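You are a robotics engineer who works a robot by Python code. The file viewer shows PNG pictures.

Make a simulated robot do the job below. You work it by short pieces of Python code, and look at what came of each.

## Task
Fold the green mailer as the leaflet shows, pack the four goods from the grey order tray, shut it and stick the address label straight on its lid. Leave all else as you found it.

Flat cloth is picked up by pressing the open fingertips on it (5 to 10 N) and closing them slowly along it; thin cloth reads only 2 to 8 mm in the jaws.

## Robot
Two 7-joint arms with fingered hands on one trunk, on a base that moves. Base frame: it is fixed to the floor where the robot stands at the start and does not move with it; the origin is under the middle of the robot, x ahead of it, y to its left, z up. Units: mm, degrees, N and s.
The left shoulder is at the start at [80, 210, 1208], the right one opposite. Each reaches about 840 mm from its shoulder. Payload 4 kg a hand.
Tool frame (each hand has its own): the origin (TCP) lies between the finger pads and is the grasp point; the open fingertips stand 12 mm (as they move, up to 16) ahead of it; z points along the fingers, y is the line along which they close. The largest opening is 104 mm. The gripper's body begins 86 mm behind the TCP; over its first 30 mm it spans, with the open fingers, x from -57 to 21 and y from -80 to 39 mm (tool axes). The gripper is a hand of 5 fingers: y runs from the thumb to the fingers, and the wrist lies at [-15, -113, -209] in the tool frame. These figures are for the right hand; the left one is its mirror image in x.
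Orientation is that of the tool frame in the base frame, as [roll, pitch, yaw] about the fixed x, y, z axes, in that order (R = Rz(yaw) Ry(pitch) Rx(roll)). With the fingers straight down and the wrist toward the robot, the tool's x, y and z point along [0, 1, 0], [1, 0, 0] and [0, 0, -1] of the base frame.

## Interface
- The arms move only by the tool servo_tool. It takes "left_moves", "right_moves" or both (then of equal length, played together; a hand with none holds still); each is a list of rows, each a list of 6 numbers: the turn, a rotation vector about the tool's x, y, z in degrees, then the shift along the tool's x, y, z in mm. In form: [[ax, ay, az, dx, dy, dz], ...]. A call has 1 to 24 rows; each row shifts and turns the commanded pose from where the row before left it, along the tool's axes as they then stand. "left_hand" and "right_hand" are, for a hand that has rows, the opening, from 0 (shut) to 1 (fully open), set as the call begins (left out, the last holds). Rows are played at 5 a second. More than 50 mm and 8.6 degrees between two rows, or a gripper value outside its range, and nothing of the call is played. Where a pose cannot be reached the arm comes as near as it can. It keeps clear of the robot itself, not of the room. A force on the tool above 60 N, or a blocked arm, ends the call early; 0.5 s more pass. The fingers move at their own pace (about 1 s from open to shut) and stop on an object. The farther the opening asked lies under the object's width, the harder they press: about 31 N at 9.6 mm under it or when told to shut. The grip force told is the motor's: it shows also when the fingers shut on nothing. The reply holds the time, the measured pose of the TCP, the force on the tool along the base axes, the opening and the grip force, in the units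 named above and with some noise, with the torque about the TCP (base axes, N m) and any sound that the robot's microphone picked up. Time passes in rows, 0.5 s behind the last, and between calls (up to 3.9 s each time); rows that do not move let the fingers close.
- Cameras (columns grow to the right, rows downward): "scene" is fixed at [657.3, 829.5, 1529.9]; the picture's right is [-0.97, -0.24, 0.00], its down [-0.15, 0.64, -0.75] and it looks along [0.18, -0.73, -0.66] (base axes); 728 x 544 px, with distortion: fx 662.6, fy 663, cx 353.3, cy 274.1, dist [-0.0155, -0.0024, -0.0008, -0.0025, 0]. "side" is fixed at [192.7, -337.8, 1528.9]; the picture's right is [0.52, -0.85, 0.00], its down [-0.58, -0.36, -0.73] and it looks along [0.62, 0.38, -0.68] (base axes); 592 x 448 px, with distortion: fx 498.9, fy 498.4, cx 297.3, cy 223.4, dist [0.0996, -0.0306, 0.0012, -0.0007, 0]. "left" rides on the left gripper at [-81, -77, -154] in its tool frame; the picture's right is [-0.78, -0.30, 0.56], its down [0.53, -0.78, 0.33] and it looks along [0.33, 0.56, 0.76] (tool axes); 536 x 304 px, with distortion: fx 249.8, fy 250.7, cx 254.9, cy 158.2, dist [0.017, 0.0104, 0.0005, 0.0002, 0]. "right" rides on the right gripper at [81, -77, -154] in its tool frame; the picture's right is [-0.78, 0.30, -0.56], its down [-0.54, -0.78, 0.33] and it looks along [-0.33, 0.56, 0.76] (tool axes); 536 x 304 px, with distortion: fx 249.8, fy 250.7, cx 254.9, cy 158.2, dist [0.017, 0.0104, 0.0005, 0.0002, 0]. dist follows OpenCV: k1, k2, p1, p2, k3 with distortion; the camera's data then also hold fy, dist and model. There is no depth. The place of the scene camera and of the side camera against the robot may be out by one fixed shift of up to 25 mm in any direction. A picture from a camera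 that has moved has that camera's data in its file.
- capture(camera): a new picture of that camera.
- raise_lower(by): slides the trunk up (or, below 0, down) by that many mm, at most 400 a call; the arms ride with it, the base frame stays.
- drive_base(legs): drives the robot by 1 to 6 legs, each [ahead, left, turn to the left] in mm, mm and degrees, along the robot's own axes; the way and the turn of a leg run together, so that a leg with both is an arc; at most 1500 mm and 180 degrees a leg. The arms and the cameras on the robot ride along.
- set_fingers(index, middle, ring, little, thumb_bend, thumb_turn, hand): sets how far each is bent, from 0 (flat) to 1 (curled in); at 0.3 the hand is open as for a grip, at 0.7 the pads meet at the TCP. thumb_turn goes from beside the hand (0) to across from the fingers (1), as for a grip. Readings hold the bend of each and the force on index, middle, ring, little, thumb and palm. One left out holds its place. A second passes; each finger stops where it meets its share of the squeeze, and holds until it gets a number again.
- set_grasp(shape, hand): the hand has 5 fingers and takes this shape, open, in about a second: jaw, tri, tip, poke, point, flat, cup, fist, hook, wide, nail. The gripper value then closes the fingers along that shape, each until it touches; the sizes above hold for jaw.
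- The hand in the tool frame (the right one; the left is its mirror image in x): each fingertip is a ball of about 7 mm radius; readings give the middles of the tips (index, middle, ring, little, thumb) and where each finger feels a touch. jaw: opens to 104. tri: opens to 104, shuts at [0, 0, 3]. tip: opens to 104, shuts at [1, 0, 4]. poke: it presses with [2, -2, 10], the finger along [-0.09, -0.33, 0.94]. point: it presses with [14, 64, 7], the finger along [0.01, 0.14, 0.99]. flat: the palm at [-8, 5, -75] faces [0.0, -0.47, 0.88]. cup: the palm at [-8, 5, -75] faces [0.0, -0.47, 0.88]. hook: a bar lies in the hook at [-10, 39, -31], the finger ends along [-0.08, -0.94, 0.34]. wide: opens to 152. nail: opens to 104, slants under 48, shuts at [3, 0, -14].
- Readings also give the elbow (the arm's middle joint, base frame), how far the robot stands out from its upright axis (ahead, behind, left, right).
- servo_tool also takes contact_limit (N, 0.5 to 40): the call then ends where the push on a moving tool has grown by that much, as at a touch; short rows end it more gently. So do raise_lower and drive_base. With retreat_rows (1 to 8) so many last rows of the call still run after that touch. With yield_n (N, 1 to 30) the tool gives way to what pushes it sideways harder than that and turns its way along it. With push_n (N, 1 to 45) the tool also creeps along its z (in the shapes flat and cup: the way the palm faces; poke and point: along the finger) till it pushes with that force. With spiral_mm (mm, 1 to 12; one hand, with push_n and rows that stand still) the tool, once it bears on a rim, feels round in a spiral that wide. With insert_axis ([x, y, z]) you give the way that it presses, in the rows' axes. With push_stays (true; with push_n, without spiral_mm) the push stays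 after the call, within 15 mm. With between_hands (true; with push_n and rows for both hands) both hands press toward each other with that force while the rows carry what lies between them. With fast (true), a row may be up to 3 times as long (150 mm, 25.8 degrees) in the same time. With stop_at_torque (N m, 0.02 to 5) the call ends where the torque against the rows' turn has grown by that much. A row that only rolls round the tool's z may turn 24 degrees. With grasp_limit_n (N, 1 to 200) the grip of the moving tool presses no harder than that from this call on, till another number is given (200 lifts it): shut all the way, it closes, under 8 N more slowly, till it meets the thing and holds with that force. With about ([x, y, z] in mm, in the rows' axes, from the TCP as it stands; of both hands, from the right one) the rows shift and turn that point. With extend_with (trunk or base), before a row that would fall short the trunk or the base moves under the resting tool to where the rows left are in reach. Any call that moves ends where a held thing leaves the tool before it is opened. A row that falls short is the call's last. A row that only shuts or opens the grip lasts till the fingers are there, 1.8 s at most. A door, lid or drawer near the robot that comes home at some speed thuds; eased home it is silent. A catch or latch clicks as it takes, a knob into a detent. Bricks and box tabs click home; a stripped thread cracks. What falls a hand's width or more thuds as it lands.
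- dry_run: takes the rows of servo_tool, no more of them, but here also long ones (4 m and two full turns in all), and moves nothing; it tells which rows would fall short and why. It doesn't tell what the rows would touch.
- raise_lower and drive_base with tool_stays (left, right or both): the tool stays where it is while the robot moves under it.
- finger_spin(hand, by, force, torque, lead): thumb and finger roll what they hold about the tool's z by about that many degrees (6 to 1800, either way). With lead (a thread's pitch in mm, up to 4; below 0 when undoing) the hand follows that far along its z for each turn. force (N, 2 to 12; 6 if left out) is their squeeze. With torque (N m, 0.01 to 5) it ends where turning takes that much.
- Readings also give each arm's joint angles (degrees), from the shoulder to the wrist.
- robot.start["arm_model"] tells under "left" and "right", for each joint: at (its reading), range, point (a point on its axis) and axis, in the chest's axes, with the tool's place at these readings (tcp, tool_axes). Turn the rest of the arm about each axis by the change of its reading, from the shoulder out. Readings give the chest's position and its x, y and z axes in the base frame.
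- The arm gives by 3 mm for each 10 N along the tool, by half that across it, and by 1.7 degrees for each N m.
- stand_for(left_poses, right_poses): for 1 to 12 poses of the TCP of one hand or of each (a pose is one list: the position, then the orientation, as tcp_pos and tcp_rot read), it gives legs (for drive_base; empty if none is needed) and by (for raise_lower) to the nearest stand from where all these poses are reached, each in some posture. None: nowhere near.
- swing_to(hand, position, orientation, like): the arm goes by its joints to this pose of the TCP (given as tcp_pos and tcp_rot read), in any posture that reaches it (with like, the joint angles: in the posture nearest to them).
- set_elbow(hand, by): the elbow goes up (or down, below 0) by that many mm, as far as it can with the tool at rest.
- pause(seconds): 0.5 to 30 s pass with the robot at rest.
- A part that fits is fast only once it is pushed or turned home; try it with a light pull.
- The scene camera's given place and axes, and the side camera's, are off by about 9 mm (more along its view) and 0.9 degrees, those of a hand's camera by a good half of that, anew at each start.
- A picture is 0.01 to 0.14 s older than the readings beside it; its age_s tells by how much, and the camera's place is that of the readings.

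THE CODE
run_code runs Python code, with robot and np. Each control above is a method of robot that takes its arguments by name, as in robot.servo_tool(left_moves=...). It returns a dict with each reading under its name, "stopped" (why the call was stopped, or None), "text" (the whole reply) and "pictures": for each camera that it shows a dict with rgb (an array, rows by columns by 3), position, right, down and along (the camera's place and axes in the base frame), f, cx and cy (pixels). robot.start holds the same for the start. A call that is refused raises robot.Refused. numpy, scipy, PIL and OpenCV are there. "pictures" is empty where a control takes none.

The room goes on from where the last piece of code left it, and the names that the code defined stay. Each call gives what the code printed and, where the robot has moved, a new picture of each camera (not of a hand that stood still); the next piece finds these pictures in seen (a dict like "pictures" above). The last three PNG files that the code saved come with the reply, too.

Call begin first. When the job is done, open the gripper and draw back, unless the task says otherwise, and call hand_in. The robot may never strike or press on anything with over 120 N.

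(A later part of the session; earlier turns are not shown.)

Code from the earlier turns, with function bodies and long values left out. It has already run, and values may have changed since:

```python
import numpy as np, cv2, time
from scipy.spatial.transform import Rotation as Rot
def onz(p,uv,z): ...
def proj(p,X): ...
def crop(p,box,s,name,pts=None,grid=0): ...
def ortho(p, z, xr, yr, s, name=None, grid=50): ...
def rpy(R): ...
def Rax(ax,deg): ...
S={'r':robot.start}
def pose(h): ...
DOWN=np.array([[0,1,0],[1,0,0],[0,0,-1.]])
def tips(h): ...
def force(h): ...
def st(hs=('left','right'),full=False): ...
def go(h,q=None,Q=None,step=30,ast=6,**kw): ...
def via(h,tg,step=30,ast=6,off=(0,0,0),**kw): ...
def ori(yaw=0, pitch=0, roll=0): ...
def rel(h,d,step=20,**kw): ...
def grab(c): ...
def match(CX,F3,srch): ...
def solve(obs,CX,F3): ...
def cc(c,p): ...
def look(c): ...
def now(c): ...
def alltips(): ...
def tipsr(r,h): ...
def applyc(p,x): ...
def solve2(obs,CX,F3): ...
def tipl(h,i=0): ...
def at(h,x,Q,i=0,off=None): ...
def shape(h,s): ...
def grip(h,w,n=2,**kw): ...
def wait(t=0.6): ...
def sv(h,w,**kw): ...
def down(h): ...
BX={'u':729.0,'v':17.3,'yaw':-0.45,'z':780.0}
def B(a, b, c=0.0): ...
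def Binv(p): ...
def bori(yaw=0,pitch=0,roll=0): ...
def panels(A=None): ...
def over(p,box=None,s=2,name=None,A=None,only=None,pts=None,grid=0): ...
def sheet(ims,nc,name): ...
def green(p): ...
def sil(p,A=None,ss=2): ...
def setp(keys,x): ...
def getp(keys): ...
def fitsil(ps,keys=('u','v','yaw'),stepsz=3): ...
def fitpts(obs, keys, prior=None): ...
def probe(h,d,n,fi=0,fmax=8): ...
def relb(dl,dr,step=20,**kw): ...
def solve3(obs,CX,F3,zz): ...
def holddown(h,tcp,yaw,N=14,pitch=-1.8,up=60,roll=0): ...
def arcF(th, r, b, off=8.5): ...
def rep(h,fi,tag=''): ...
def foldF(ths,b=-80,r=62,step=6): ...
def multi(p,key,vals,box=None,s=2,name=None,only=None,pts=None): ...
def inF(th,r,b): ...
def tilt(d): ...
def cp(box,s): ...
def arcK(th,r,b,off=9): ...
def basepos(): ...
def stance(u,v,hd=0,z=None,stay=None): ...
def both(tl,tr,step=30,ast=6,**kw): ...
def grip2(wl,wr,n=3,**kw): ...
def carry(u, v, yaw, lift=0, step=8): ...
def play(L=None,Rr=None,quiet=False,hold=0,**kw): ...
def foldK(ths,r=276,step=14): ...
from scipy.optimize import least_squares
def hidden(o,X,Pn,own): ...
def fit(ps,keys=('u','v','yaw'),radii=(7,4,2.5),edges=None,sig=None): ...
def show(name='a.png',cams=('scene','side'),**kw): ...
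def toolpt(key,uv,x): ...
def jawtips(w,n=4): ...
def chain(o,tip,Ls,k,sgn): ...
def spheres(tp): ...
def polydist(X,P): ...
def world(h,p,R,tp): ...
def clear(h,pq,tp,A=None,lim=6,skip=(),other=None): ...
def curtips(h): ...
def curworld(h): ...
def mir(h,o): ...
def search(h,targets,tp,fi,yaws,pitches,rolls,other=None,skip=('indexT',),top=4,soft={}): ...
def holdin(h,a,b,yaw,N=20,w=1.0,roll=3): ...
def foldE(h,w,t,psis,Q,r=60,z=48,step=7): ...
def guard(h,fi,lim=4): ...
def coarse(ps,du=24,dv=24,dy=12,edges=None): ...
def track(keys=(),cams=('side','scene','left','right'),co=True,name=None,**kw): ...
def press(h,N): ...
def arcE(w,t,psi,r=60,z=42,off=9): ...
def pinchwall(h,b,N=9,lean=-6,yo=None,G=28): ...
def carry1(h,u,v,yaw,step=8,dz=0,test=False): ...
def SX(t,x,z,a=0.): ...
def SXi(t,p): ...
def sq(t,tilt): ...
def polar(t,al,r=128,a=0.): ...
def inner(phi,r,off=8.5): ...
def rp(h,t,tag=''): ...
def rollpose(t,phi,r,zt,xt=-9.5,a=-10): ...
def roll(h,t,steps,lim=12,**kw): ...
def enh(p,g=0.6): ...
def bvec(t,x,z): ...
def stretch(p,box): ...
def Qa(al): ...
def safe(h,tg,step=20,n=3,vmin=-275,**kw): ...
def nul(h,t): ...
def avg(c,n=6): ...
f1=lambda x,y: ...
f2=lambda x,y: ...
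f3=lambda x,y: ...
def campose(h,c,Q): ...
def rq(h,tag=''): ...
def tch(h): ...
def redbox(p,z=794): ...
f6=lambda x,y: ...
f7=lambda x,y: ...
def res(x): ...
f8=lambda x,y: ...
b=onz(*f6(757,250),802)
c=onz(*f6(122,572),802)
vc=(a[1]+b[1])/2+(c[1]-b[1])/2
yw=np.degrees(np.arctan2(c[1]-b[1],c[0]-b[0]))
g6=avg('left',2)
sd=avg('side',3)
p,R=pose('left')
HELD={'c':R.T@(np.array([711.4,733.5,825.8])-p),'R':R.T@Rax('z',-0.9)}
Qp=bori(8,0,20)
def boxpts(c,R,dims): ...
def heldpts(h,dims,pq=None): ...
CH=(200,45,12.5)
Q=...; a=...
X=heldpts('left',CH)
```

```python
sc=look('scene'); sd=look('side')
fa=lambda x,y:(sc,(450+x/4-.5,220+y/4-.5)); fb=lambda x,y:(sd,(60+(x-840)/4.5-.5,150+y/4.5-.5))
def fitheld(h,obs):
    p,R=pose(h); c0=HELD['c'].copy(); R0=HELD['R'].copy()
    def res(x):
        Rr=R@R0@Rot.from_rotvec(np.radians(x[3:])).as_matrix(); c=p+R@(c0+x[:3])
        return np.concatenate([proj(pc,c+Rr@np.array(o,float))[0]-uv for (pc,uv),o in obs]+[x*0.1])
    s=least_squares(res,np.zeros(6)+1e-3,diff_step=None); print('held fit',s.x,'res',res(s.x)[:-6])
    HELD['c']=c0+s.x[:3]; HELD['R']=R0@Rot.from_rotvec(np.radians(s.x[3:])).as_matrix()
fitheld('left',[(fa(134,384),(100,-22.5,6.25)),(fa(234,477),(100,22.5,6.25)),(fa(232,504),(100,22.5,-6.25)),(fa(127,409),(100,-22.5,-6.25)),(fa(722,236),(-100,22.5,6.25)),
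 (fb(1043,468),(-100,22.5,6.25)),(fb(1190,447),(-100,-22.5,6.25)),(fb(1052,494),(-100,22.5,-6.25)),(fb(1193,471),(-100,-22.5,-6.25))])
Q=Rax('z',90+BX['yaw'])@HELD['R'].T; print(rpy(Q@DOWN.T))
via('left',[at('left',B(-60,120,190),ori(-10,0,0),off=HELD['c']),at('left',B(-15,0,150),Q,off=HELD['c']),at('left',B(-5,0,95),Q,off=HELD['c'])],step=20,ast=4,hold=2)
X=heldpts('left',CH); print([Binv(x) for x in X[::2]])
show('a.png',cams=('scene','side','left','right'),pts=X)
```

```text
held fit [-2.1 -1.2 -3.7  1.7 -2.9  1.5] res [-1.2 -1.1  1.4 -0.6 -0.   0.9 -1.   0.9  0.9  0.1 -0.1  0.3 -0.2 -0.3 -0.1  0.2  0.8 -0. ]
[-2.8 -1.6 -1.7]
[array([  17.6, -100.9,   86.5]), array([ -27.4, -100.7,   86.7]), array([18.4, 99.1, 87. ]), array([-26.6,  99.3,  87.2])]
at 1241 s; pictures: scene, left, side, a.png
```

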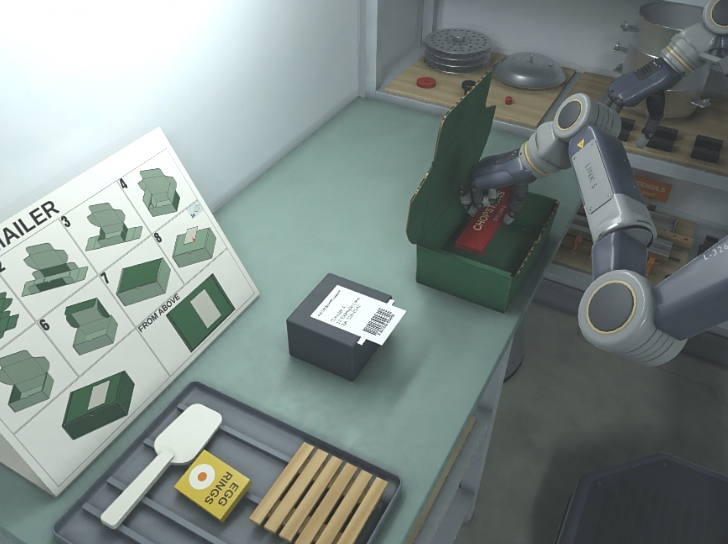

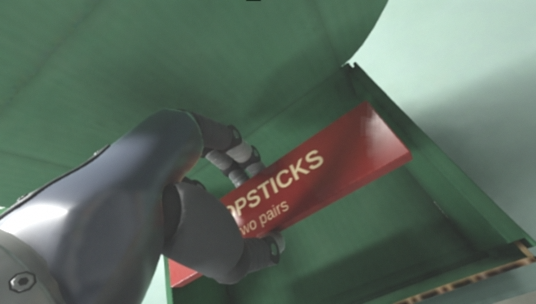

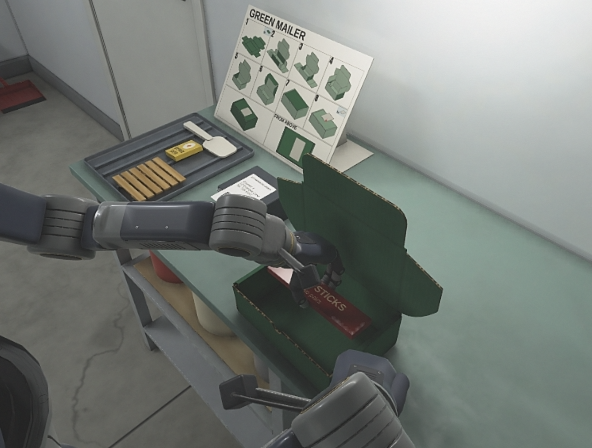

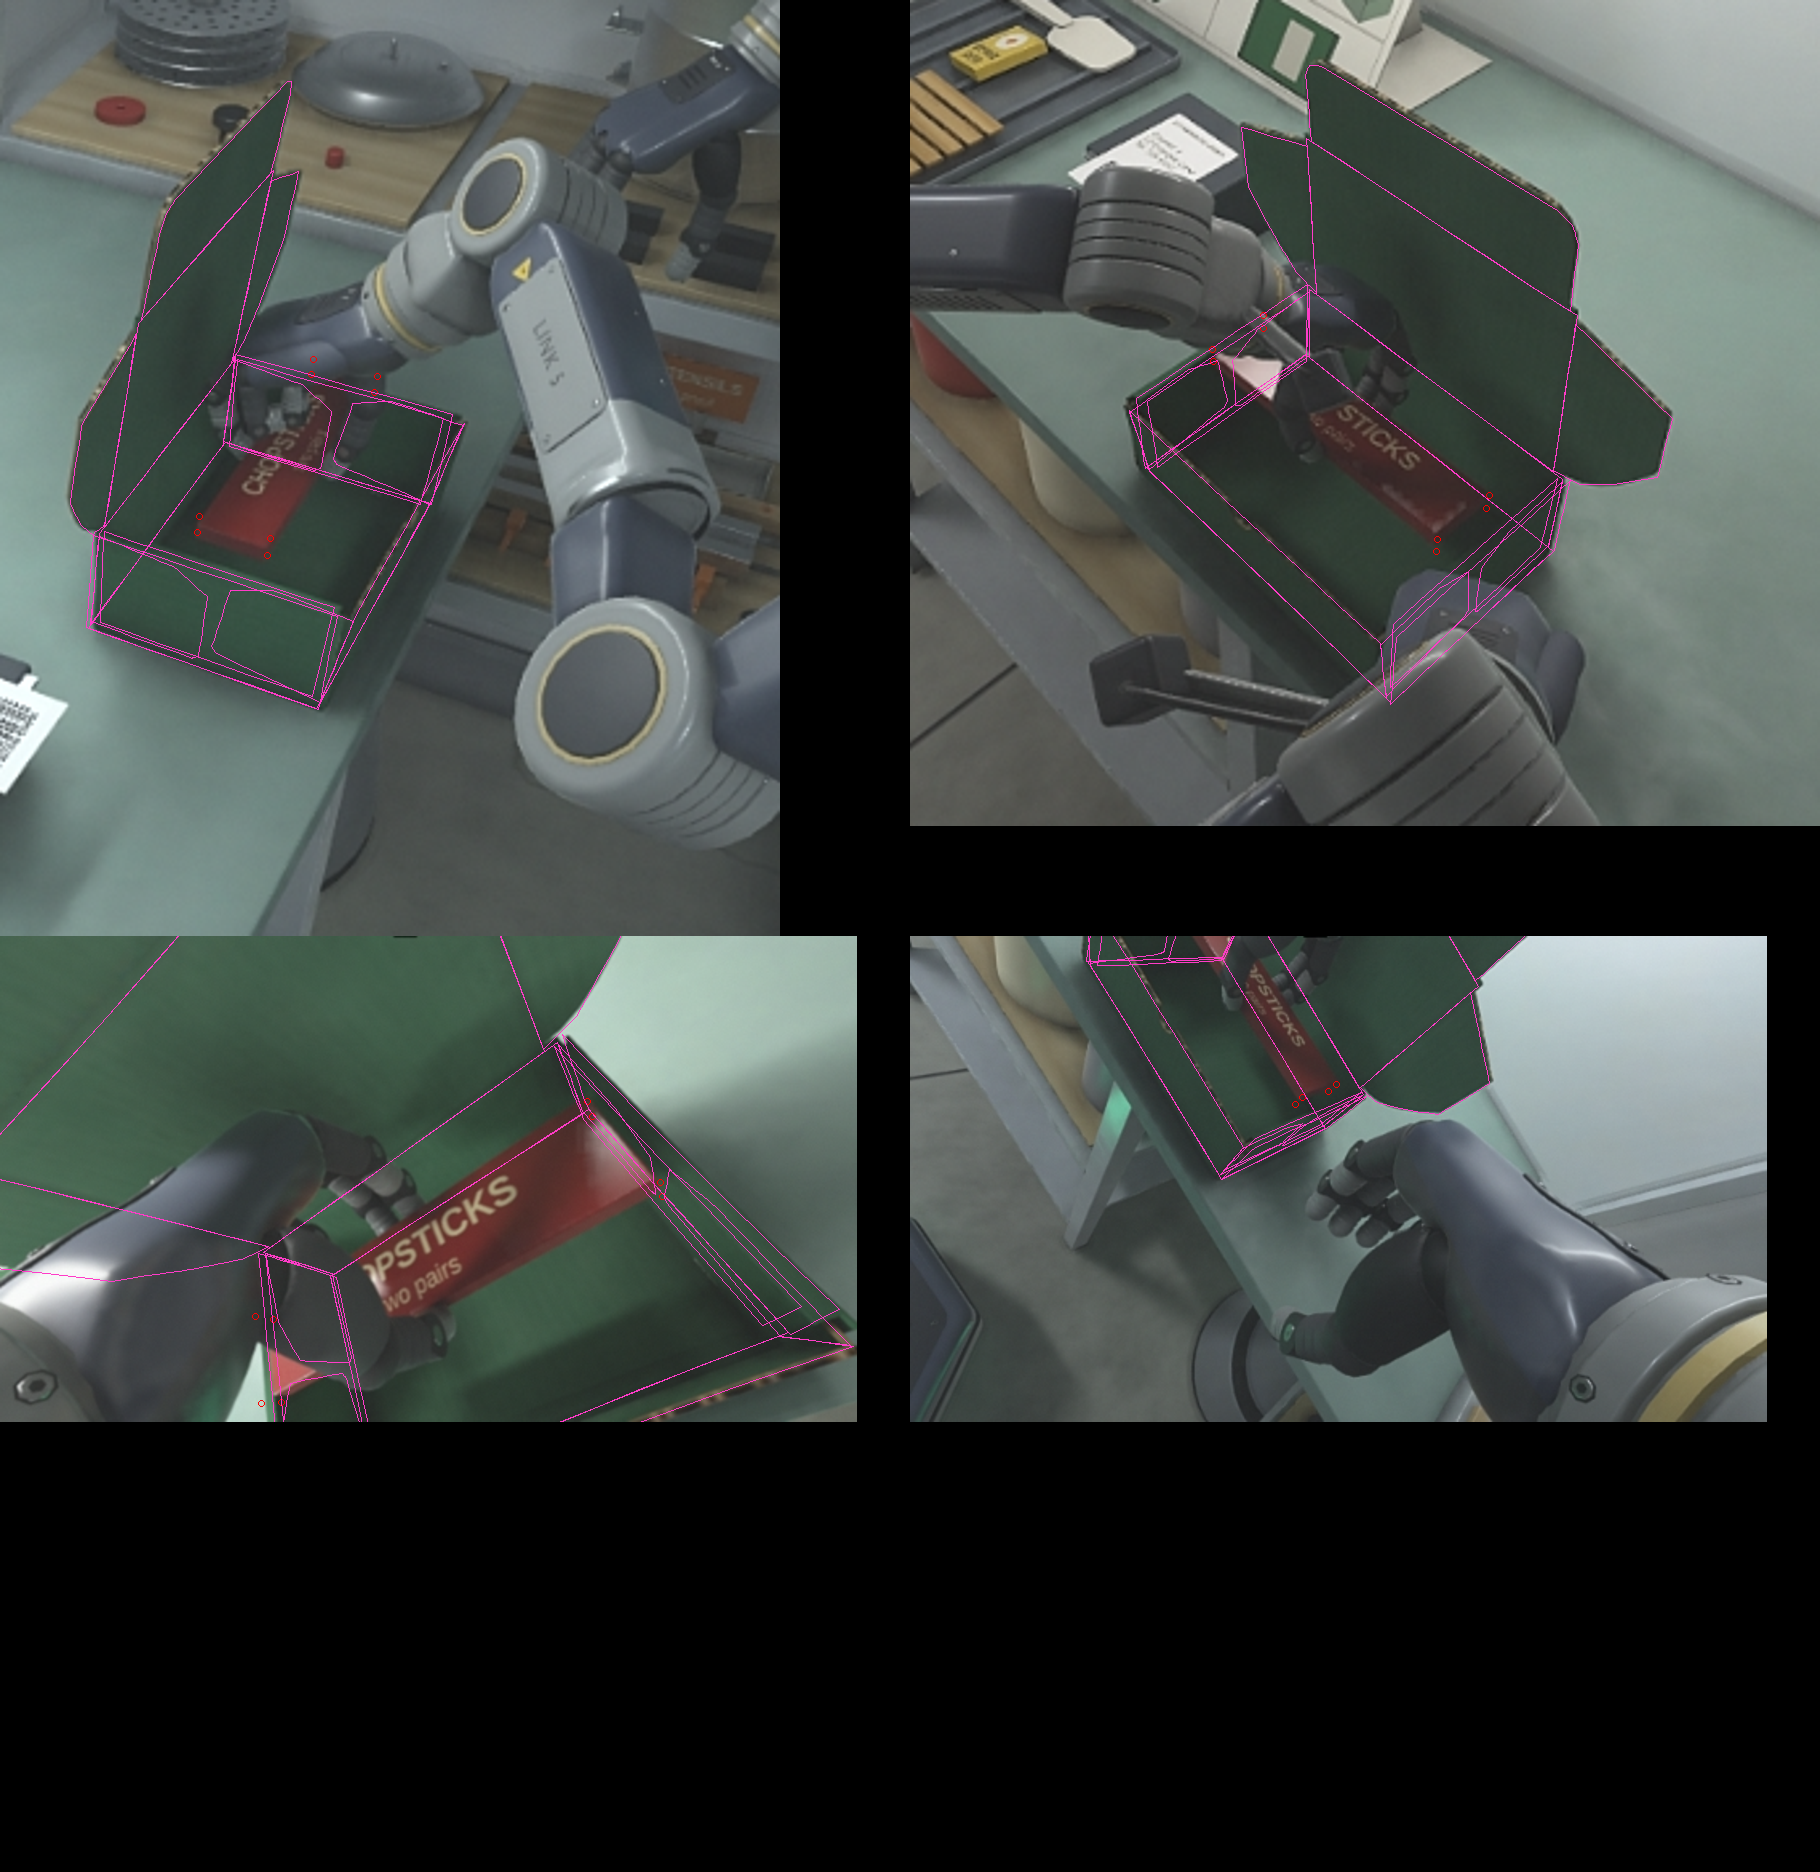

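```python
def rb(h,tag=''):
    tp=tips(h); print(tag,'tcp',Binv(pose(h)[0]),'th',Binv(tp[4]),'ix',Binv(tp[0]),'F',force(h),S['r'][h+'_finger forces'],'w',S['r'][h+'_gripper_width'])
via('left',[at('left',B(0,0,60),Q,off=HELD['c']),at('left',B(4,0,20),Q,off=HELD['c'])],step=5,contact_limit=3); rb('left')
via('left',[at('left',B(4,0,9),Q,off=HELD['c'])],step=2,contact_limit=2); rb('left')
rel('left',(0,0,0.6),hold=4,left_hand=0.52); rb('left','open')
rel('left',(0,0,24),step=6,hold=1); rb('left','up')
Q0=bori(0,0,0)
go('left',B(-22,-2,40),Q0,step=8,hold=4,left_hand=0.0); rb('left','shut')
print(clear('left',(B(-38,-2,14),Q0),curtips('left'),lim=8),clear('left',(B(13,-2,14),Q0),curtips('left'),lim=8))
show('a.png',cams=('left','right'))
```

```text
tcp [ 4.6  1.2 20.3] th [-23.7   1.8  17.2] ix [31.9 -7.4 16.8] F [ 0.7 -0.6 -0.9] [4.9, 4.2, 0.1, 0.1, 9.1, 0.0] w 39.2
stopped: stopped in row 5 (left hand): the force on the tool changed by as much as was asked; the commanded pose now lies on the row's line, as far along as the tool got
 tcp [ 4.2  2.4 16.6] th [-24.    3.   13.5] ix [31.6 -6.2 13.1] F [-0.5 -1.5  0.5] [4.8, 4.3, 0.0, 0.0, 9.2, 0.0] w 39.3
open tcp [ 4.   2.2 16.8] th [-30.7   3.   12.3] ix [38.  -7.2 14.1] F [ 0.4 -0.3 -0.6] [0.0, 0.1, 0.1, 0.0, 0.0, 0.0] w 53.7
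up tcp [ 4.9  1.5 41.3] th [-29.8   2.3  36.8] ix [38.9 -7.9 38.6] F [0.1 0.4 0.3] [0.1, 0.0, 0.0, 0.0, 0.0, 0.0] w 53.7
shut tcp [-21.9  -1.8  39.1] th [-32.9  -2.4  36. ] ix [-18.6 -11.1  34.8] F [ 0.3 -0.5 -0.3] [0.0, 0.0, 0.0, 0.1, 0.0, 0.0] w 0.2
{'index-base': 7, 'indexT-base': 1, 'middle-base': 5, 'middleT-base': 2, 'thumbT-base': 2, 'thumb-F': 7, 'indexT-table': 4, 'middleT-table': 5, 'thumbT-table': 5} {'index-base': 7, 'indexT-base': 1, 'middle-base': 5, 'middleT-base': 2, 'thumbT-base': 2, 'indexT-table': 4, 'middleT-table': 5, 'thumbT-table': 5}
at 1252 s; pictures: scene, left, side, a.png
```

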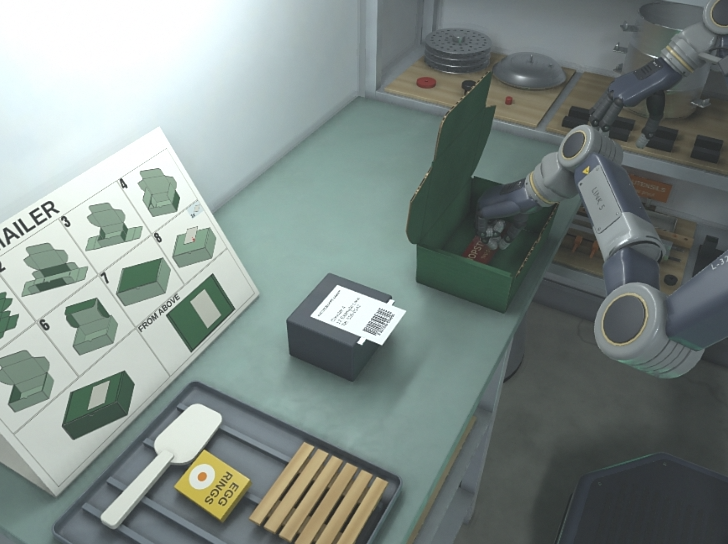

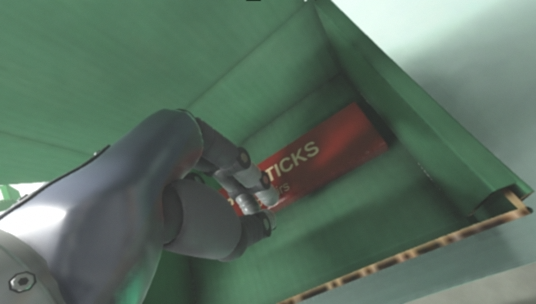

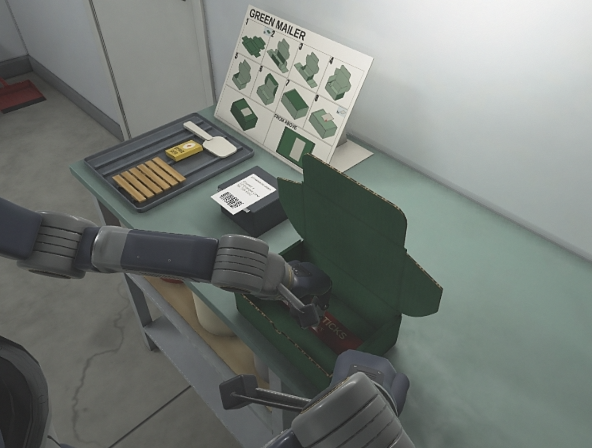

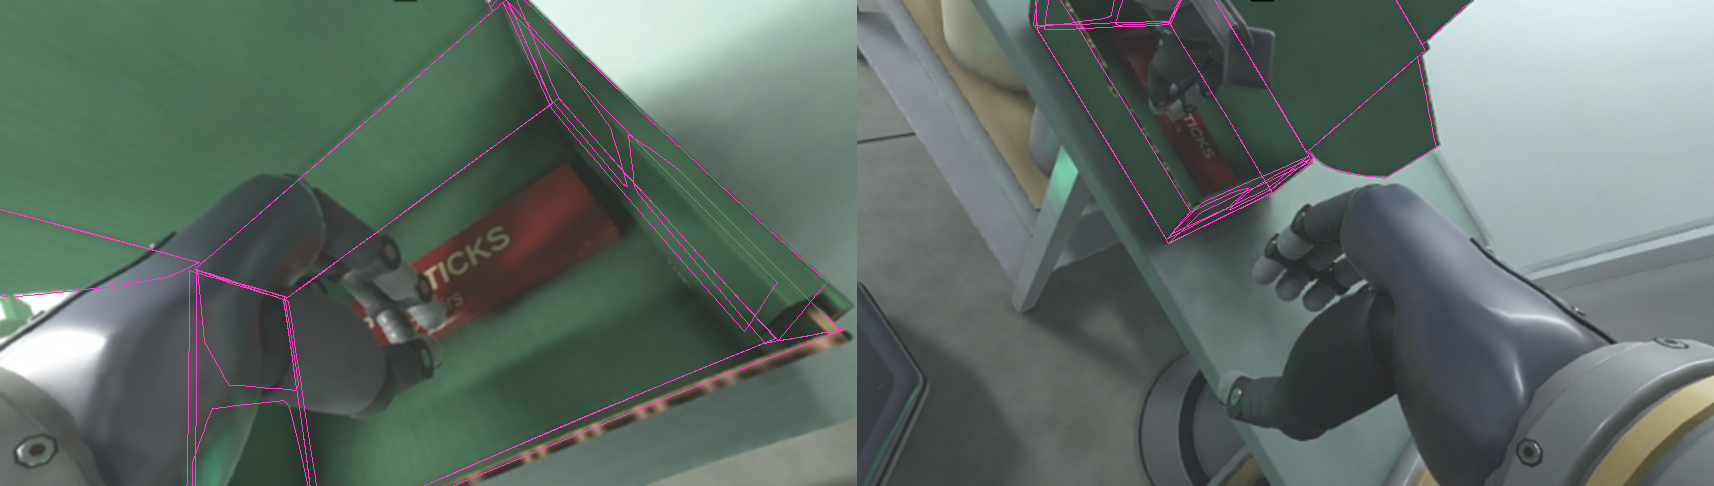

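```python
via('left',[(B(-40,-2,40),Q0),(B(-40,-2,16),Q0)],step=6,hold=1); rb('left')
for a,pt in ((-25,-3),(-10,-8),(2,-12),(10,-14)):
    via('left',[(B(a,-2,15.5),bori(0,pt,0))],step=5,hold=1); rb('left',a); guard('left',0,3)
via('left',[(B(0,-2,17),bori(0,-10,0)),(B(-10,-2,70),Q0)],step=10,hold=1)
track(('F','K','L'),co=False)
p=avg('left',3); ortho(p,794,(560,760),(-70,210),4,'a.png',grid=20)
```

```text
tcp [-39.4  -3.   15. ] th [-42.9  -2.8  13. ] ix [-36.  -11.7  10.6] F [ 0.5  0.1 -0.5] [0.1, 0.1, 0.0, 0.1, 0.0, 0.1] w 0.2
-25 tcp [-24.7  -0.3  16.9] th [-28.1  -0.1  14.7] ix [-21.1  -9.   12.8] F [-0.1 -0.1 -0.2] [0.1, 0.1, 0.0, 0.0, 0.0, 0.0] w 0.2
-10 tcp [-11.3  -1.9  14.3] th [-14.5  -1.7  11.8] ix [ -7.2 -10.6  10.5] F [0.9 0.  0.8] [0.0, 0.0, 0.0, 0.0, 0.0, 0.0] w 0.2
2 tcp [ 2.8 -3.8 16.8] th [-0.2 -3.6 14.1] ix [  7.  -12.5  13.3] F [-0.3 -1.   1.3] [0.0, 0.0, 0.0, 0.0, 0.0, 0.0] w 0.2
10 tcp [ 8.9 -1.8 16.7] th [ 6.  -1.6 13.9] ix [ 13.3 -10.5  13.3] F [-1.6  0.3  3. ] [0.0, 0.0, 0.0, 0.0, 0.0, 0.1] w 0.2
fit {'u': 655.6, 'v': 69.9, 'yaw': -0.3, 'F': 84.1, 'K': 88.3, 'L': 6.0} n [37, 54, 35, 64] med 0.47
at 1259 s; pictures: scene, left, side, a.png
```

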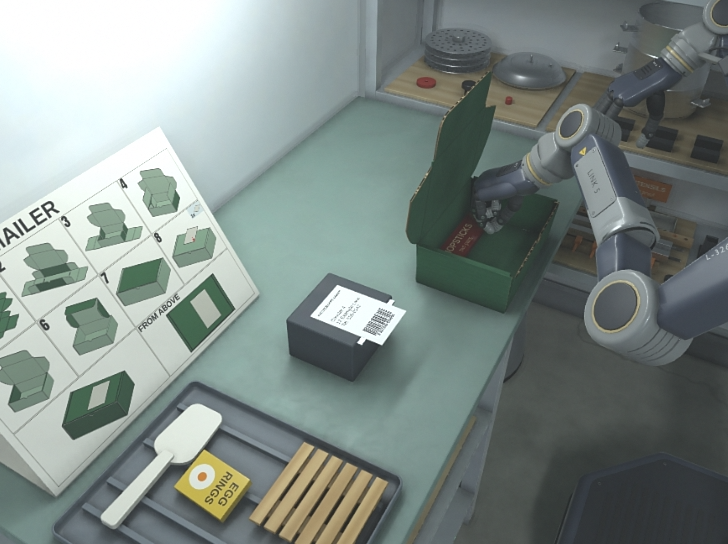

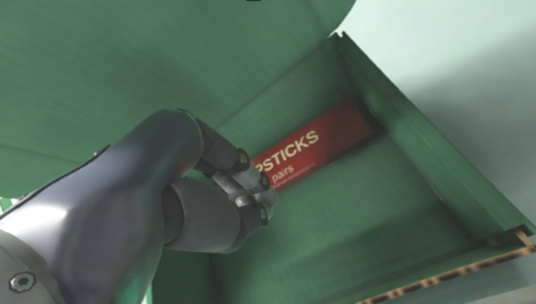

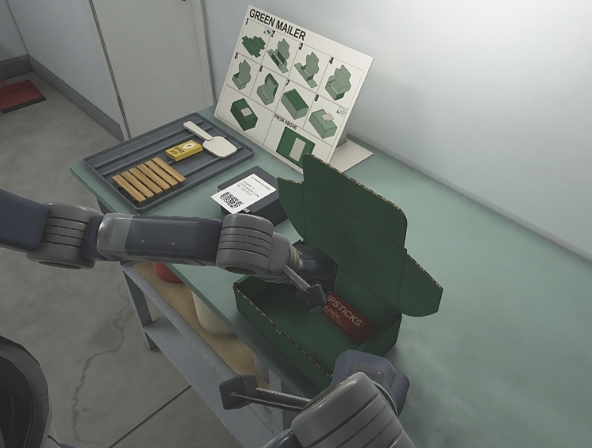

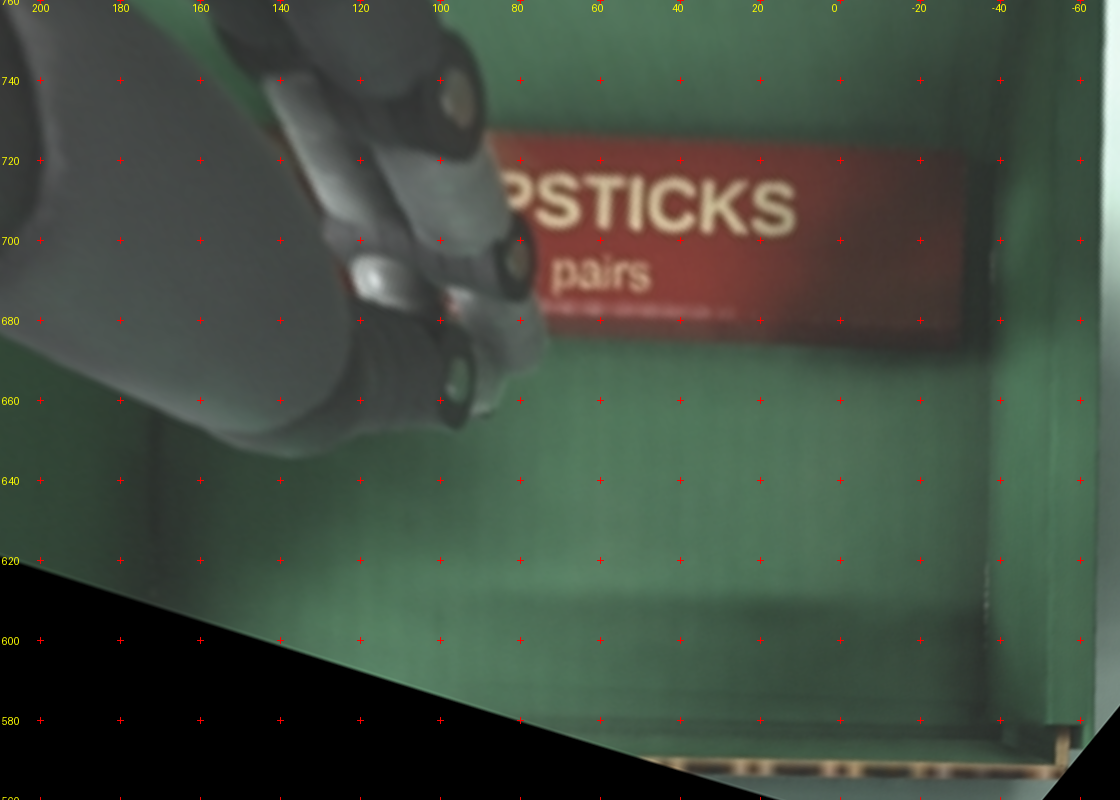

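```python
via('left',[(B(-20,0,140),Q0),((520,330,1000),ori(0,0,0))],step=25)
rel('right',(-40,0,20))
stance(165,490,0)
sc=avg('scene',3)
Q=ori(0,0,0)
via('left',[((700,690,960),Q),((830,700,880),Q)],step=25,hold=2,left_hand=0.32,grasp_limit_n=200); rq('left')
g=avg('left',3)
sheet([ortho(sc,800,(720,920),(540,800),3.5,grid=20),ortho(g,800,(720,920),(540,800),3.5,grid=20)],2,'a.png')
```

```text
base [ 162.9  499.6    0.1 1220.4]
 th [806.4 697.2 876.3] ix [852.2 688.4 874.3] F [ 0.2  0.6 -0.1] [0.1, 0.1, 0.0, 0.1, 0.0, 0.0] w 33.8 {}
at 1270 s; pictures: scene, right, left, side, a.png
```

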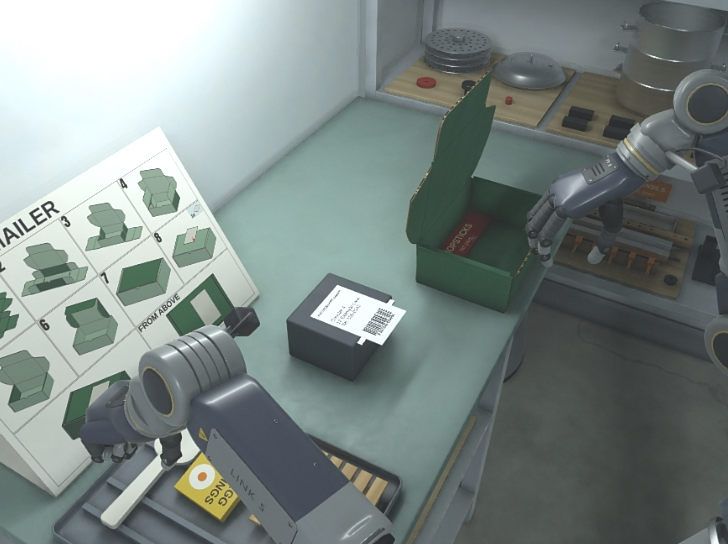

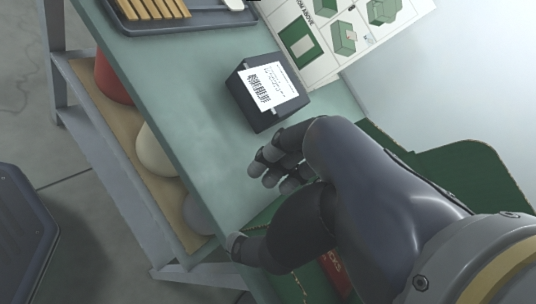

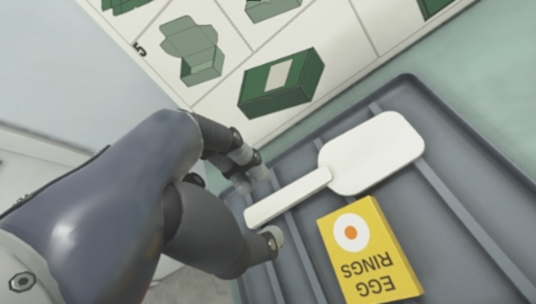

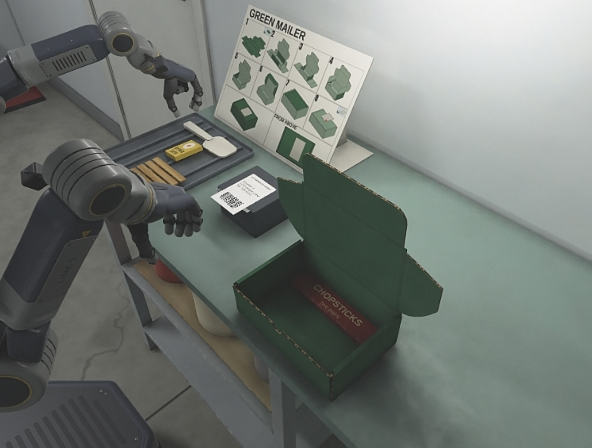

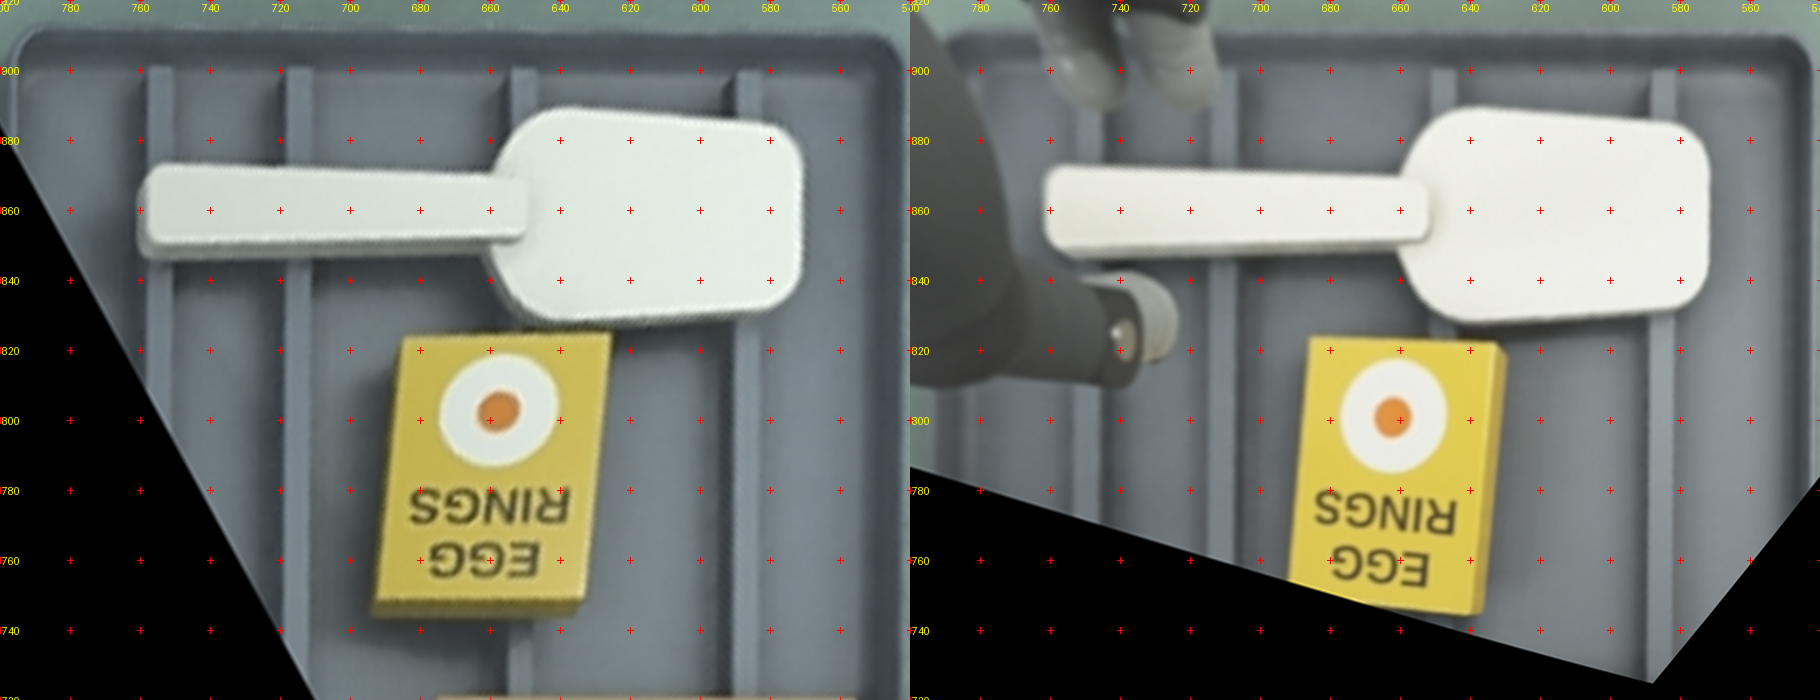

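```python
via('left',[((861,686,840),Q),((861,686,812),Q)],step=12,hold=1); rq('left')
via('left',[((861.5,686,798.5),Q)],step=3,hold=2); rq('left'); guard('left',0,3)
grip('left',0.0,7,grasp_limit_n=12); rq('left','shut')
p,R=pose('left'); HELD={'c':R.T@(np.array([860,666,795])-p),'R':R.T.copy()}
rel('left',(0,0,35),step=5,hold=1); rq('left','lift')
SP=(60,190,10)
X=heldpts('left',SP)
sheet([crop(look('left'),(100,40,536,304),2.2,None,pts=X),crop(look('side'),(140,70,280,190),5,None,pts=X)],2,'a.png')
```

```text
th [837.5 685.2 810.7] ix [883.3 676.2 808.8] F [-0.3  0.7  0.4] [0.1, 0.1, 0.0, 0.1, 0.0, 0.2] w 33.8 {}
 th [837.7 684.9 797.6] ix [883.5 676.1 795.3] F [-0.4 -0.1 -0.1] [0.1, 0.1, 0.0, 0.0, 0.0, 0.1] w 33.8 {}
shut th [844.  685.2 796.9] ix [872.4 677.  795.8] F [-0.1  0.2  0.9] [5.6, 5.6, 0.0, 0.0, 11.2, 0.1] w 15.4 {'i': [867.8, 676.1, 795.5], 'm': [868.4, 694.5, 795.5], 't': [848.9, 684.7, 796.8]}
lift th [845.7 685.7 830.8] ix [874.1 677.5 829.7] F [ 0.1 -0.3 -0.9] [5.4, 5.5, 0.0, 0.1, 10.9, 0.0] w 15.5 {'i': [870.6, 676.8, 829.2], 'm': [870.8, 695.5, 829.1], 't': [850.6, 685.4, 830.5]}
at 1278 s; pictures: scene, left, side, a.png
```

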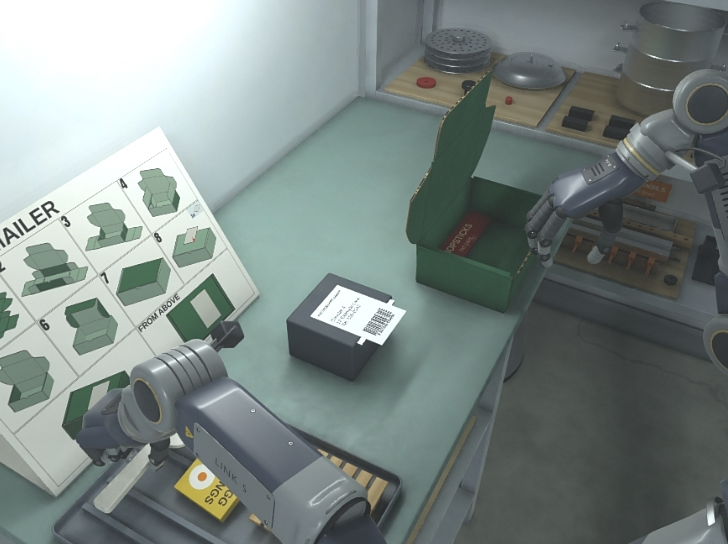

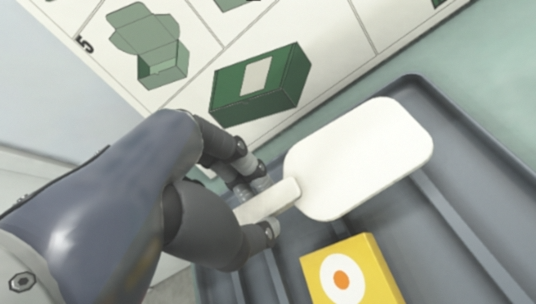

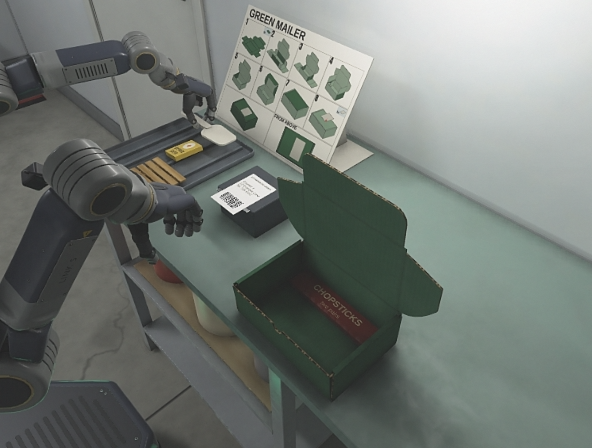

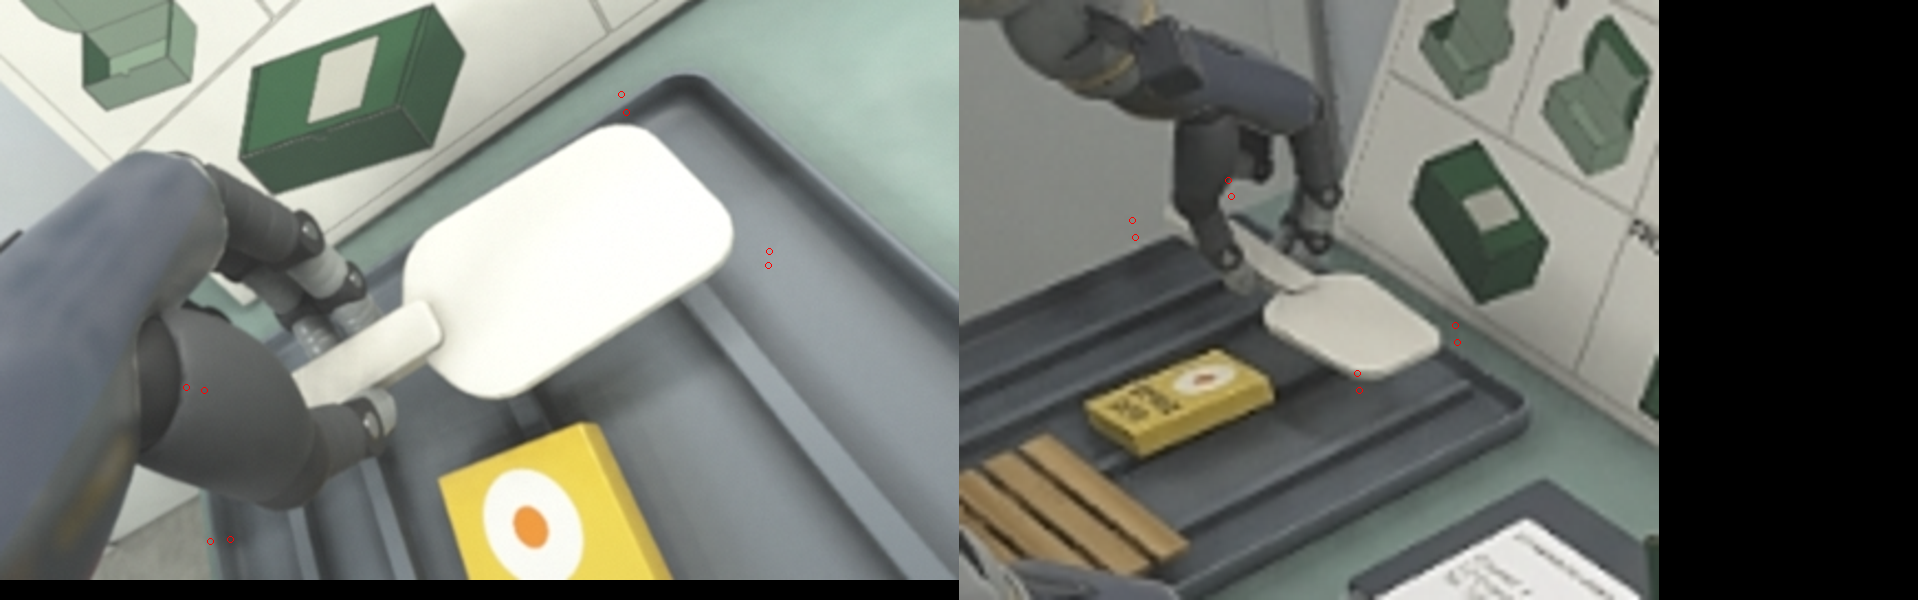

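```python
via('left',[((830,690,900),Q),((560,700,990),Q)],step=22); rq('left')
stance(126,80,0); rq('left')
go('right',(500,-130,950),ori(30,0,0))
track(('F','K','L'),co=False)
Q=bori(0,0,0)
via('left',[at('left',B(-50,80,180),Q,off=HELD['c']),at('left',B(-15,0,150),Q,off=HELD['c']),at('left',B(-13,0,98),Q,off=HELD['c'])],step=20,hold=2); rb('left')
X=heldpts('left',SP)
show('a.png',cams=('scene','side','left','right'),pts=X)
```

```text
th [542.4 702.9 988.2] ix [570.8 694.8 987.5] F [-0.2  0.5 -0.7] [5.3, 5.5, 0.0, 0.0, 10.9, 0.0] w 15.5 {'i': [567.6, 693.6, 987.2], 'm': [567.2, 712.0, 986.7], 't': [547.3, 703.3, 988.3]}
base [ 131.7   76.5    0.  1218.2]
 th [506.3 280.3 987.2] ix [534.6 271.9 986.4] F [ 1.1 -0.7 -0.8] [5.4, 5.5, 0.0, 0.0, 10.9, 0.1] w 15.5 {'i': [530.7, 271.5, 985.8], 'm': [531.2, 290.0, 986.2], 't': [510.8, 280.6, 987.3]}
fit {'u': 654.4, 'v': 69.5, 'yaw': -0.5, 'F': 84.2, 'K': 87.6, 'L': 6.7} n [55, 90, 49, 67] med 0.33
 tcp [-14.6  17.4 103. ] th [-31.4  17.5 100.2] ix [-3.   9.1 99.3] F [-1.2 -0.6 -0.6] [5.4, 5.6, 0.0, 0.0, 10.9, 0.1] w 15.5
at 1289 s; pictures: scene, right, left, side, a.png
```

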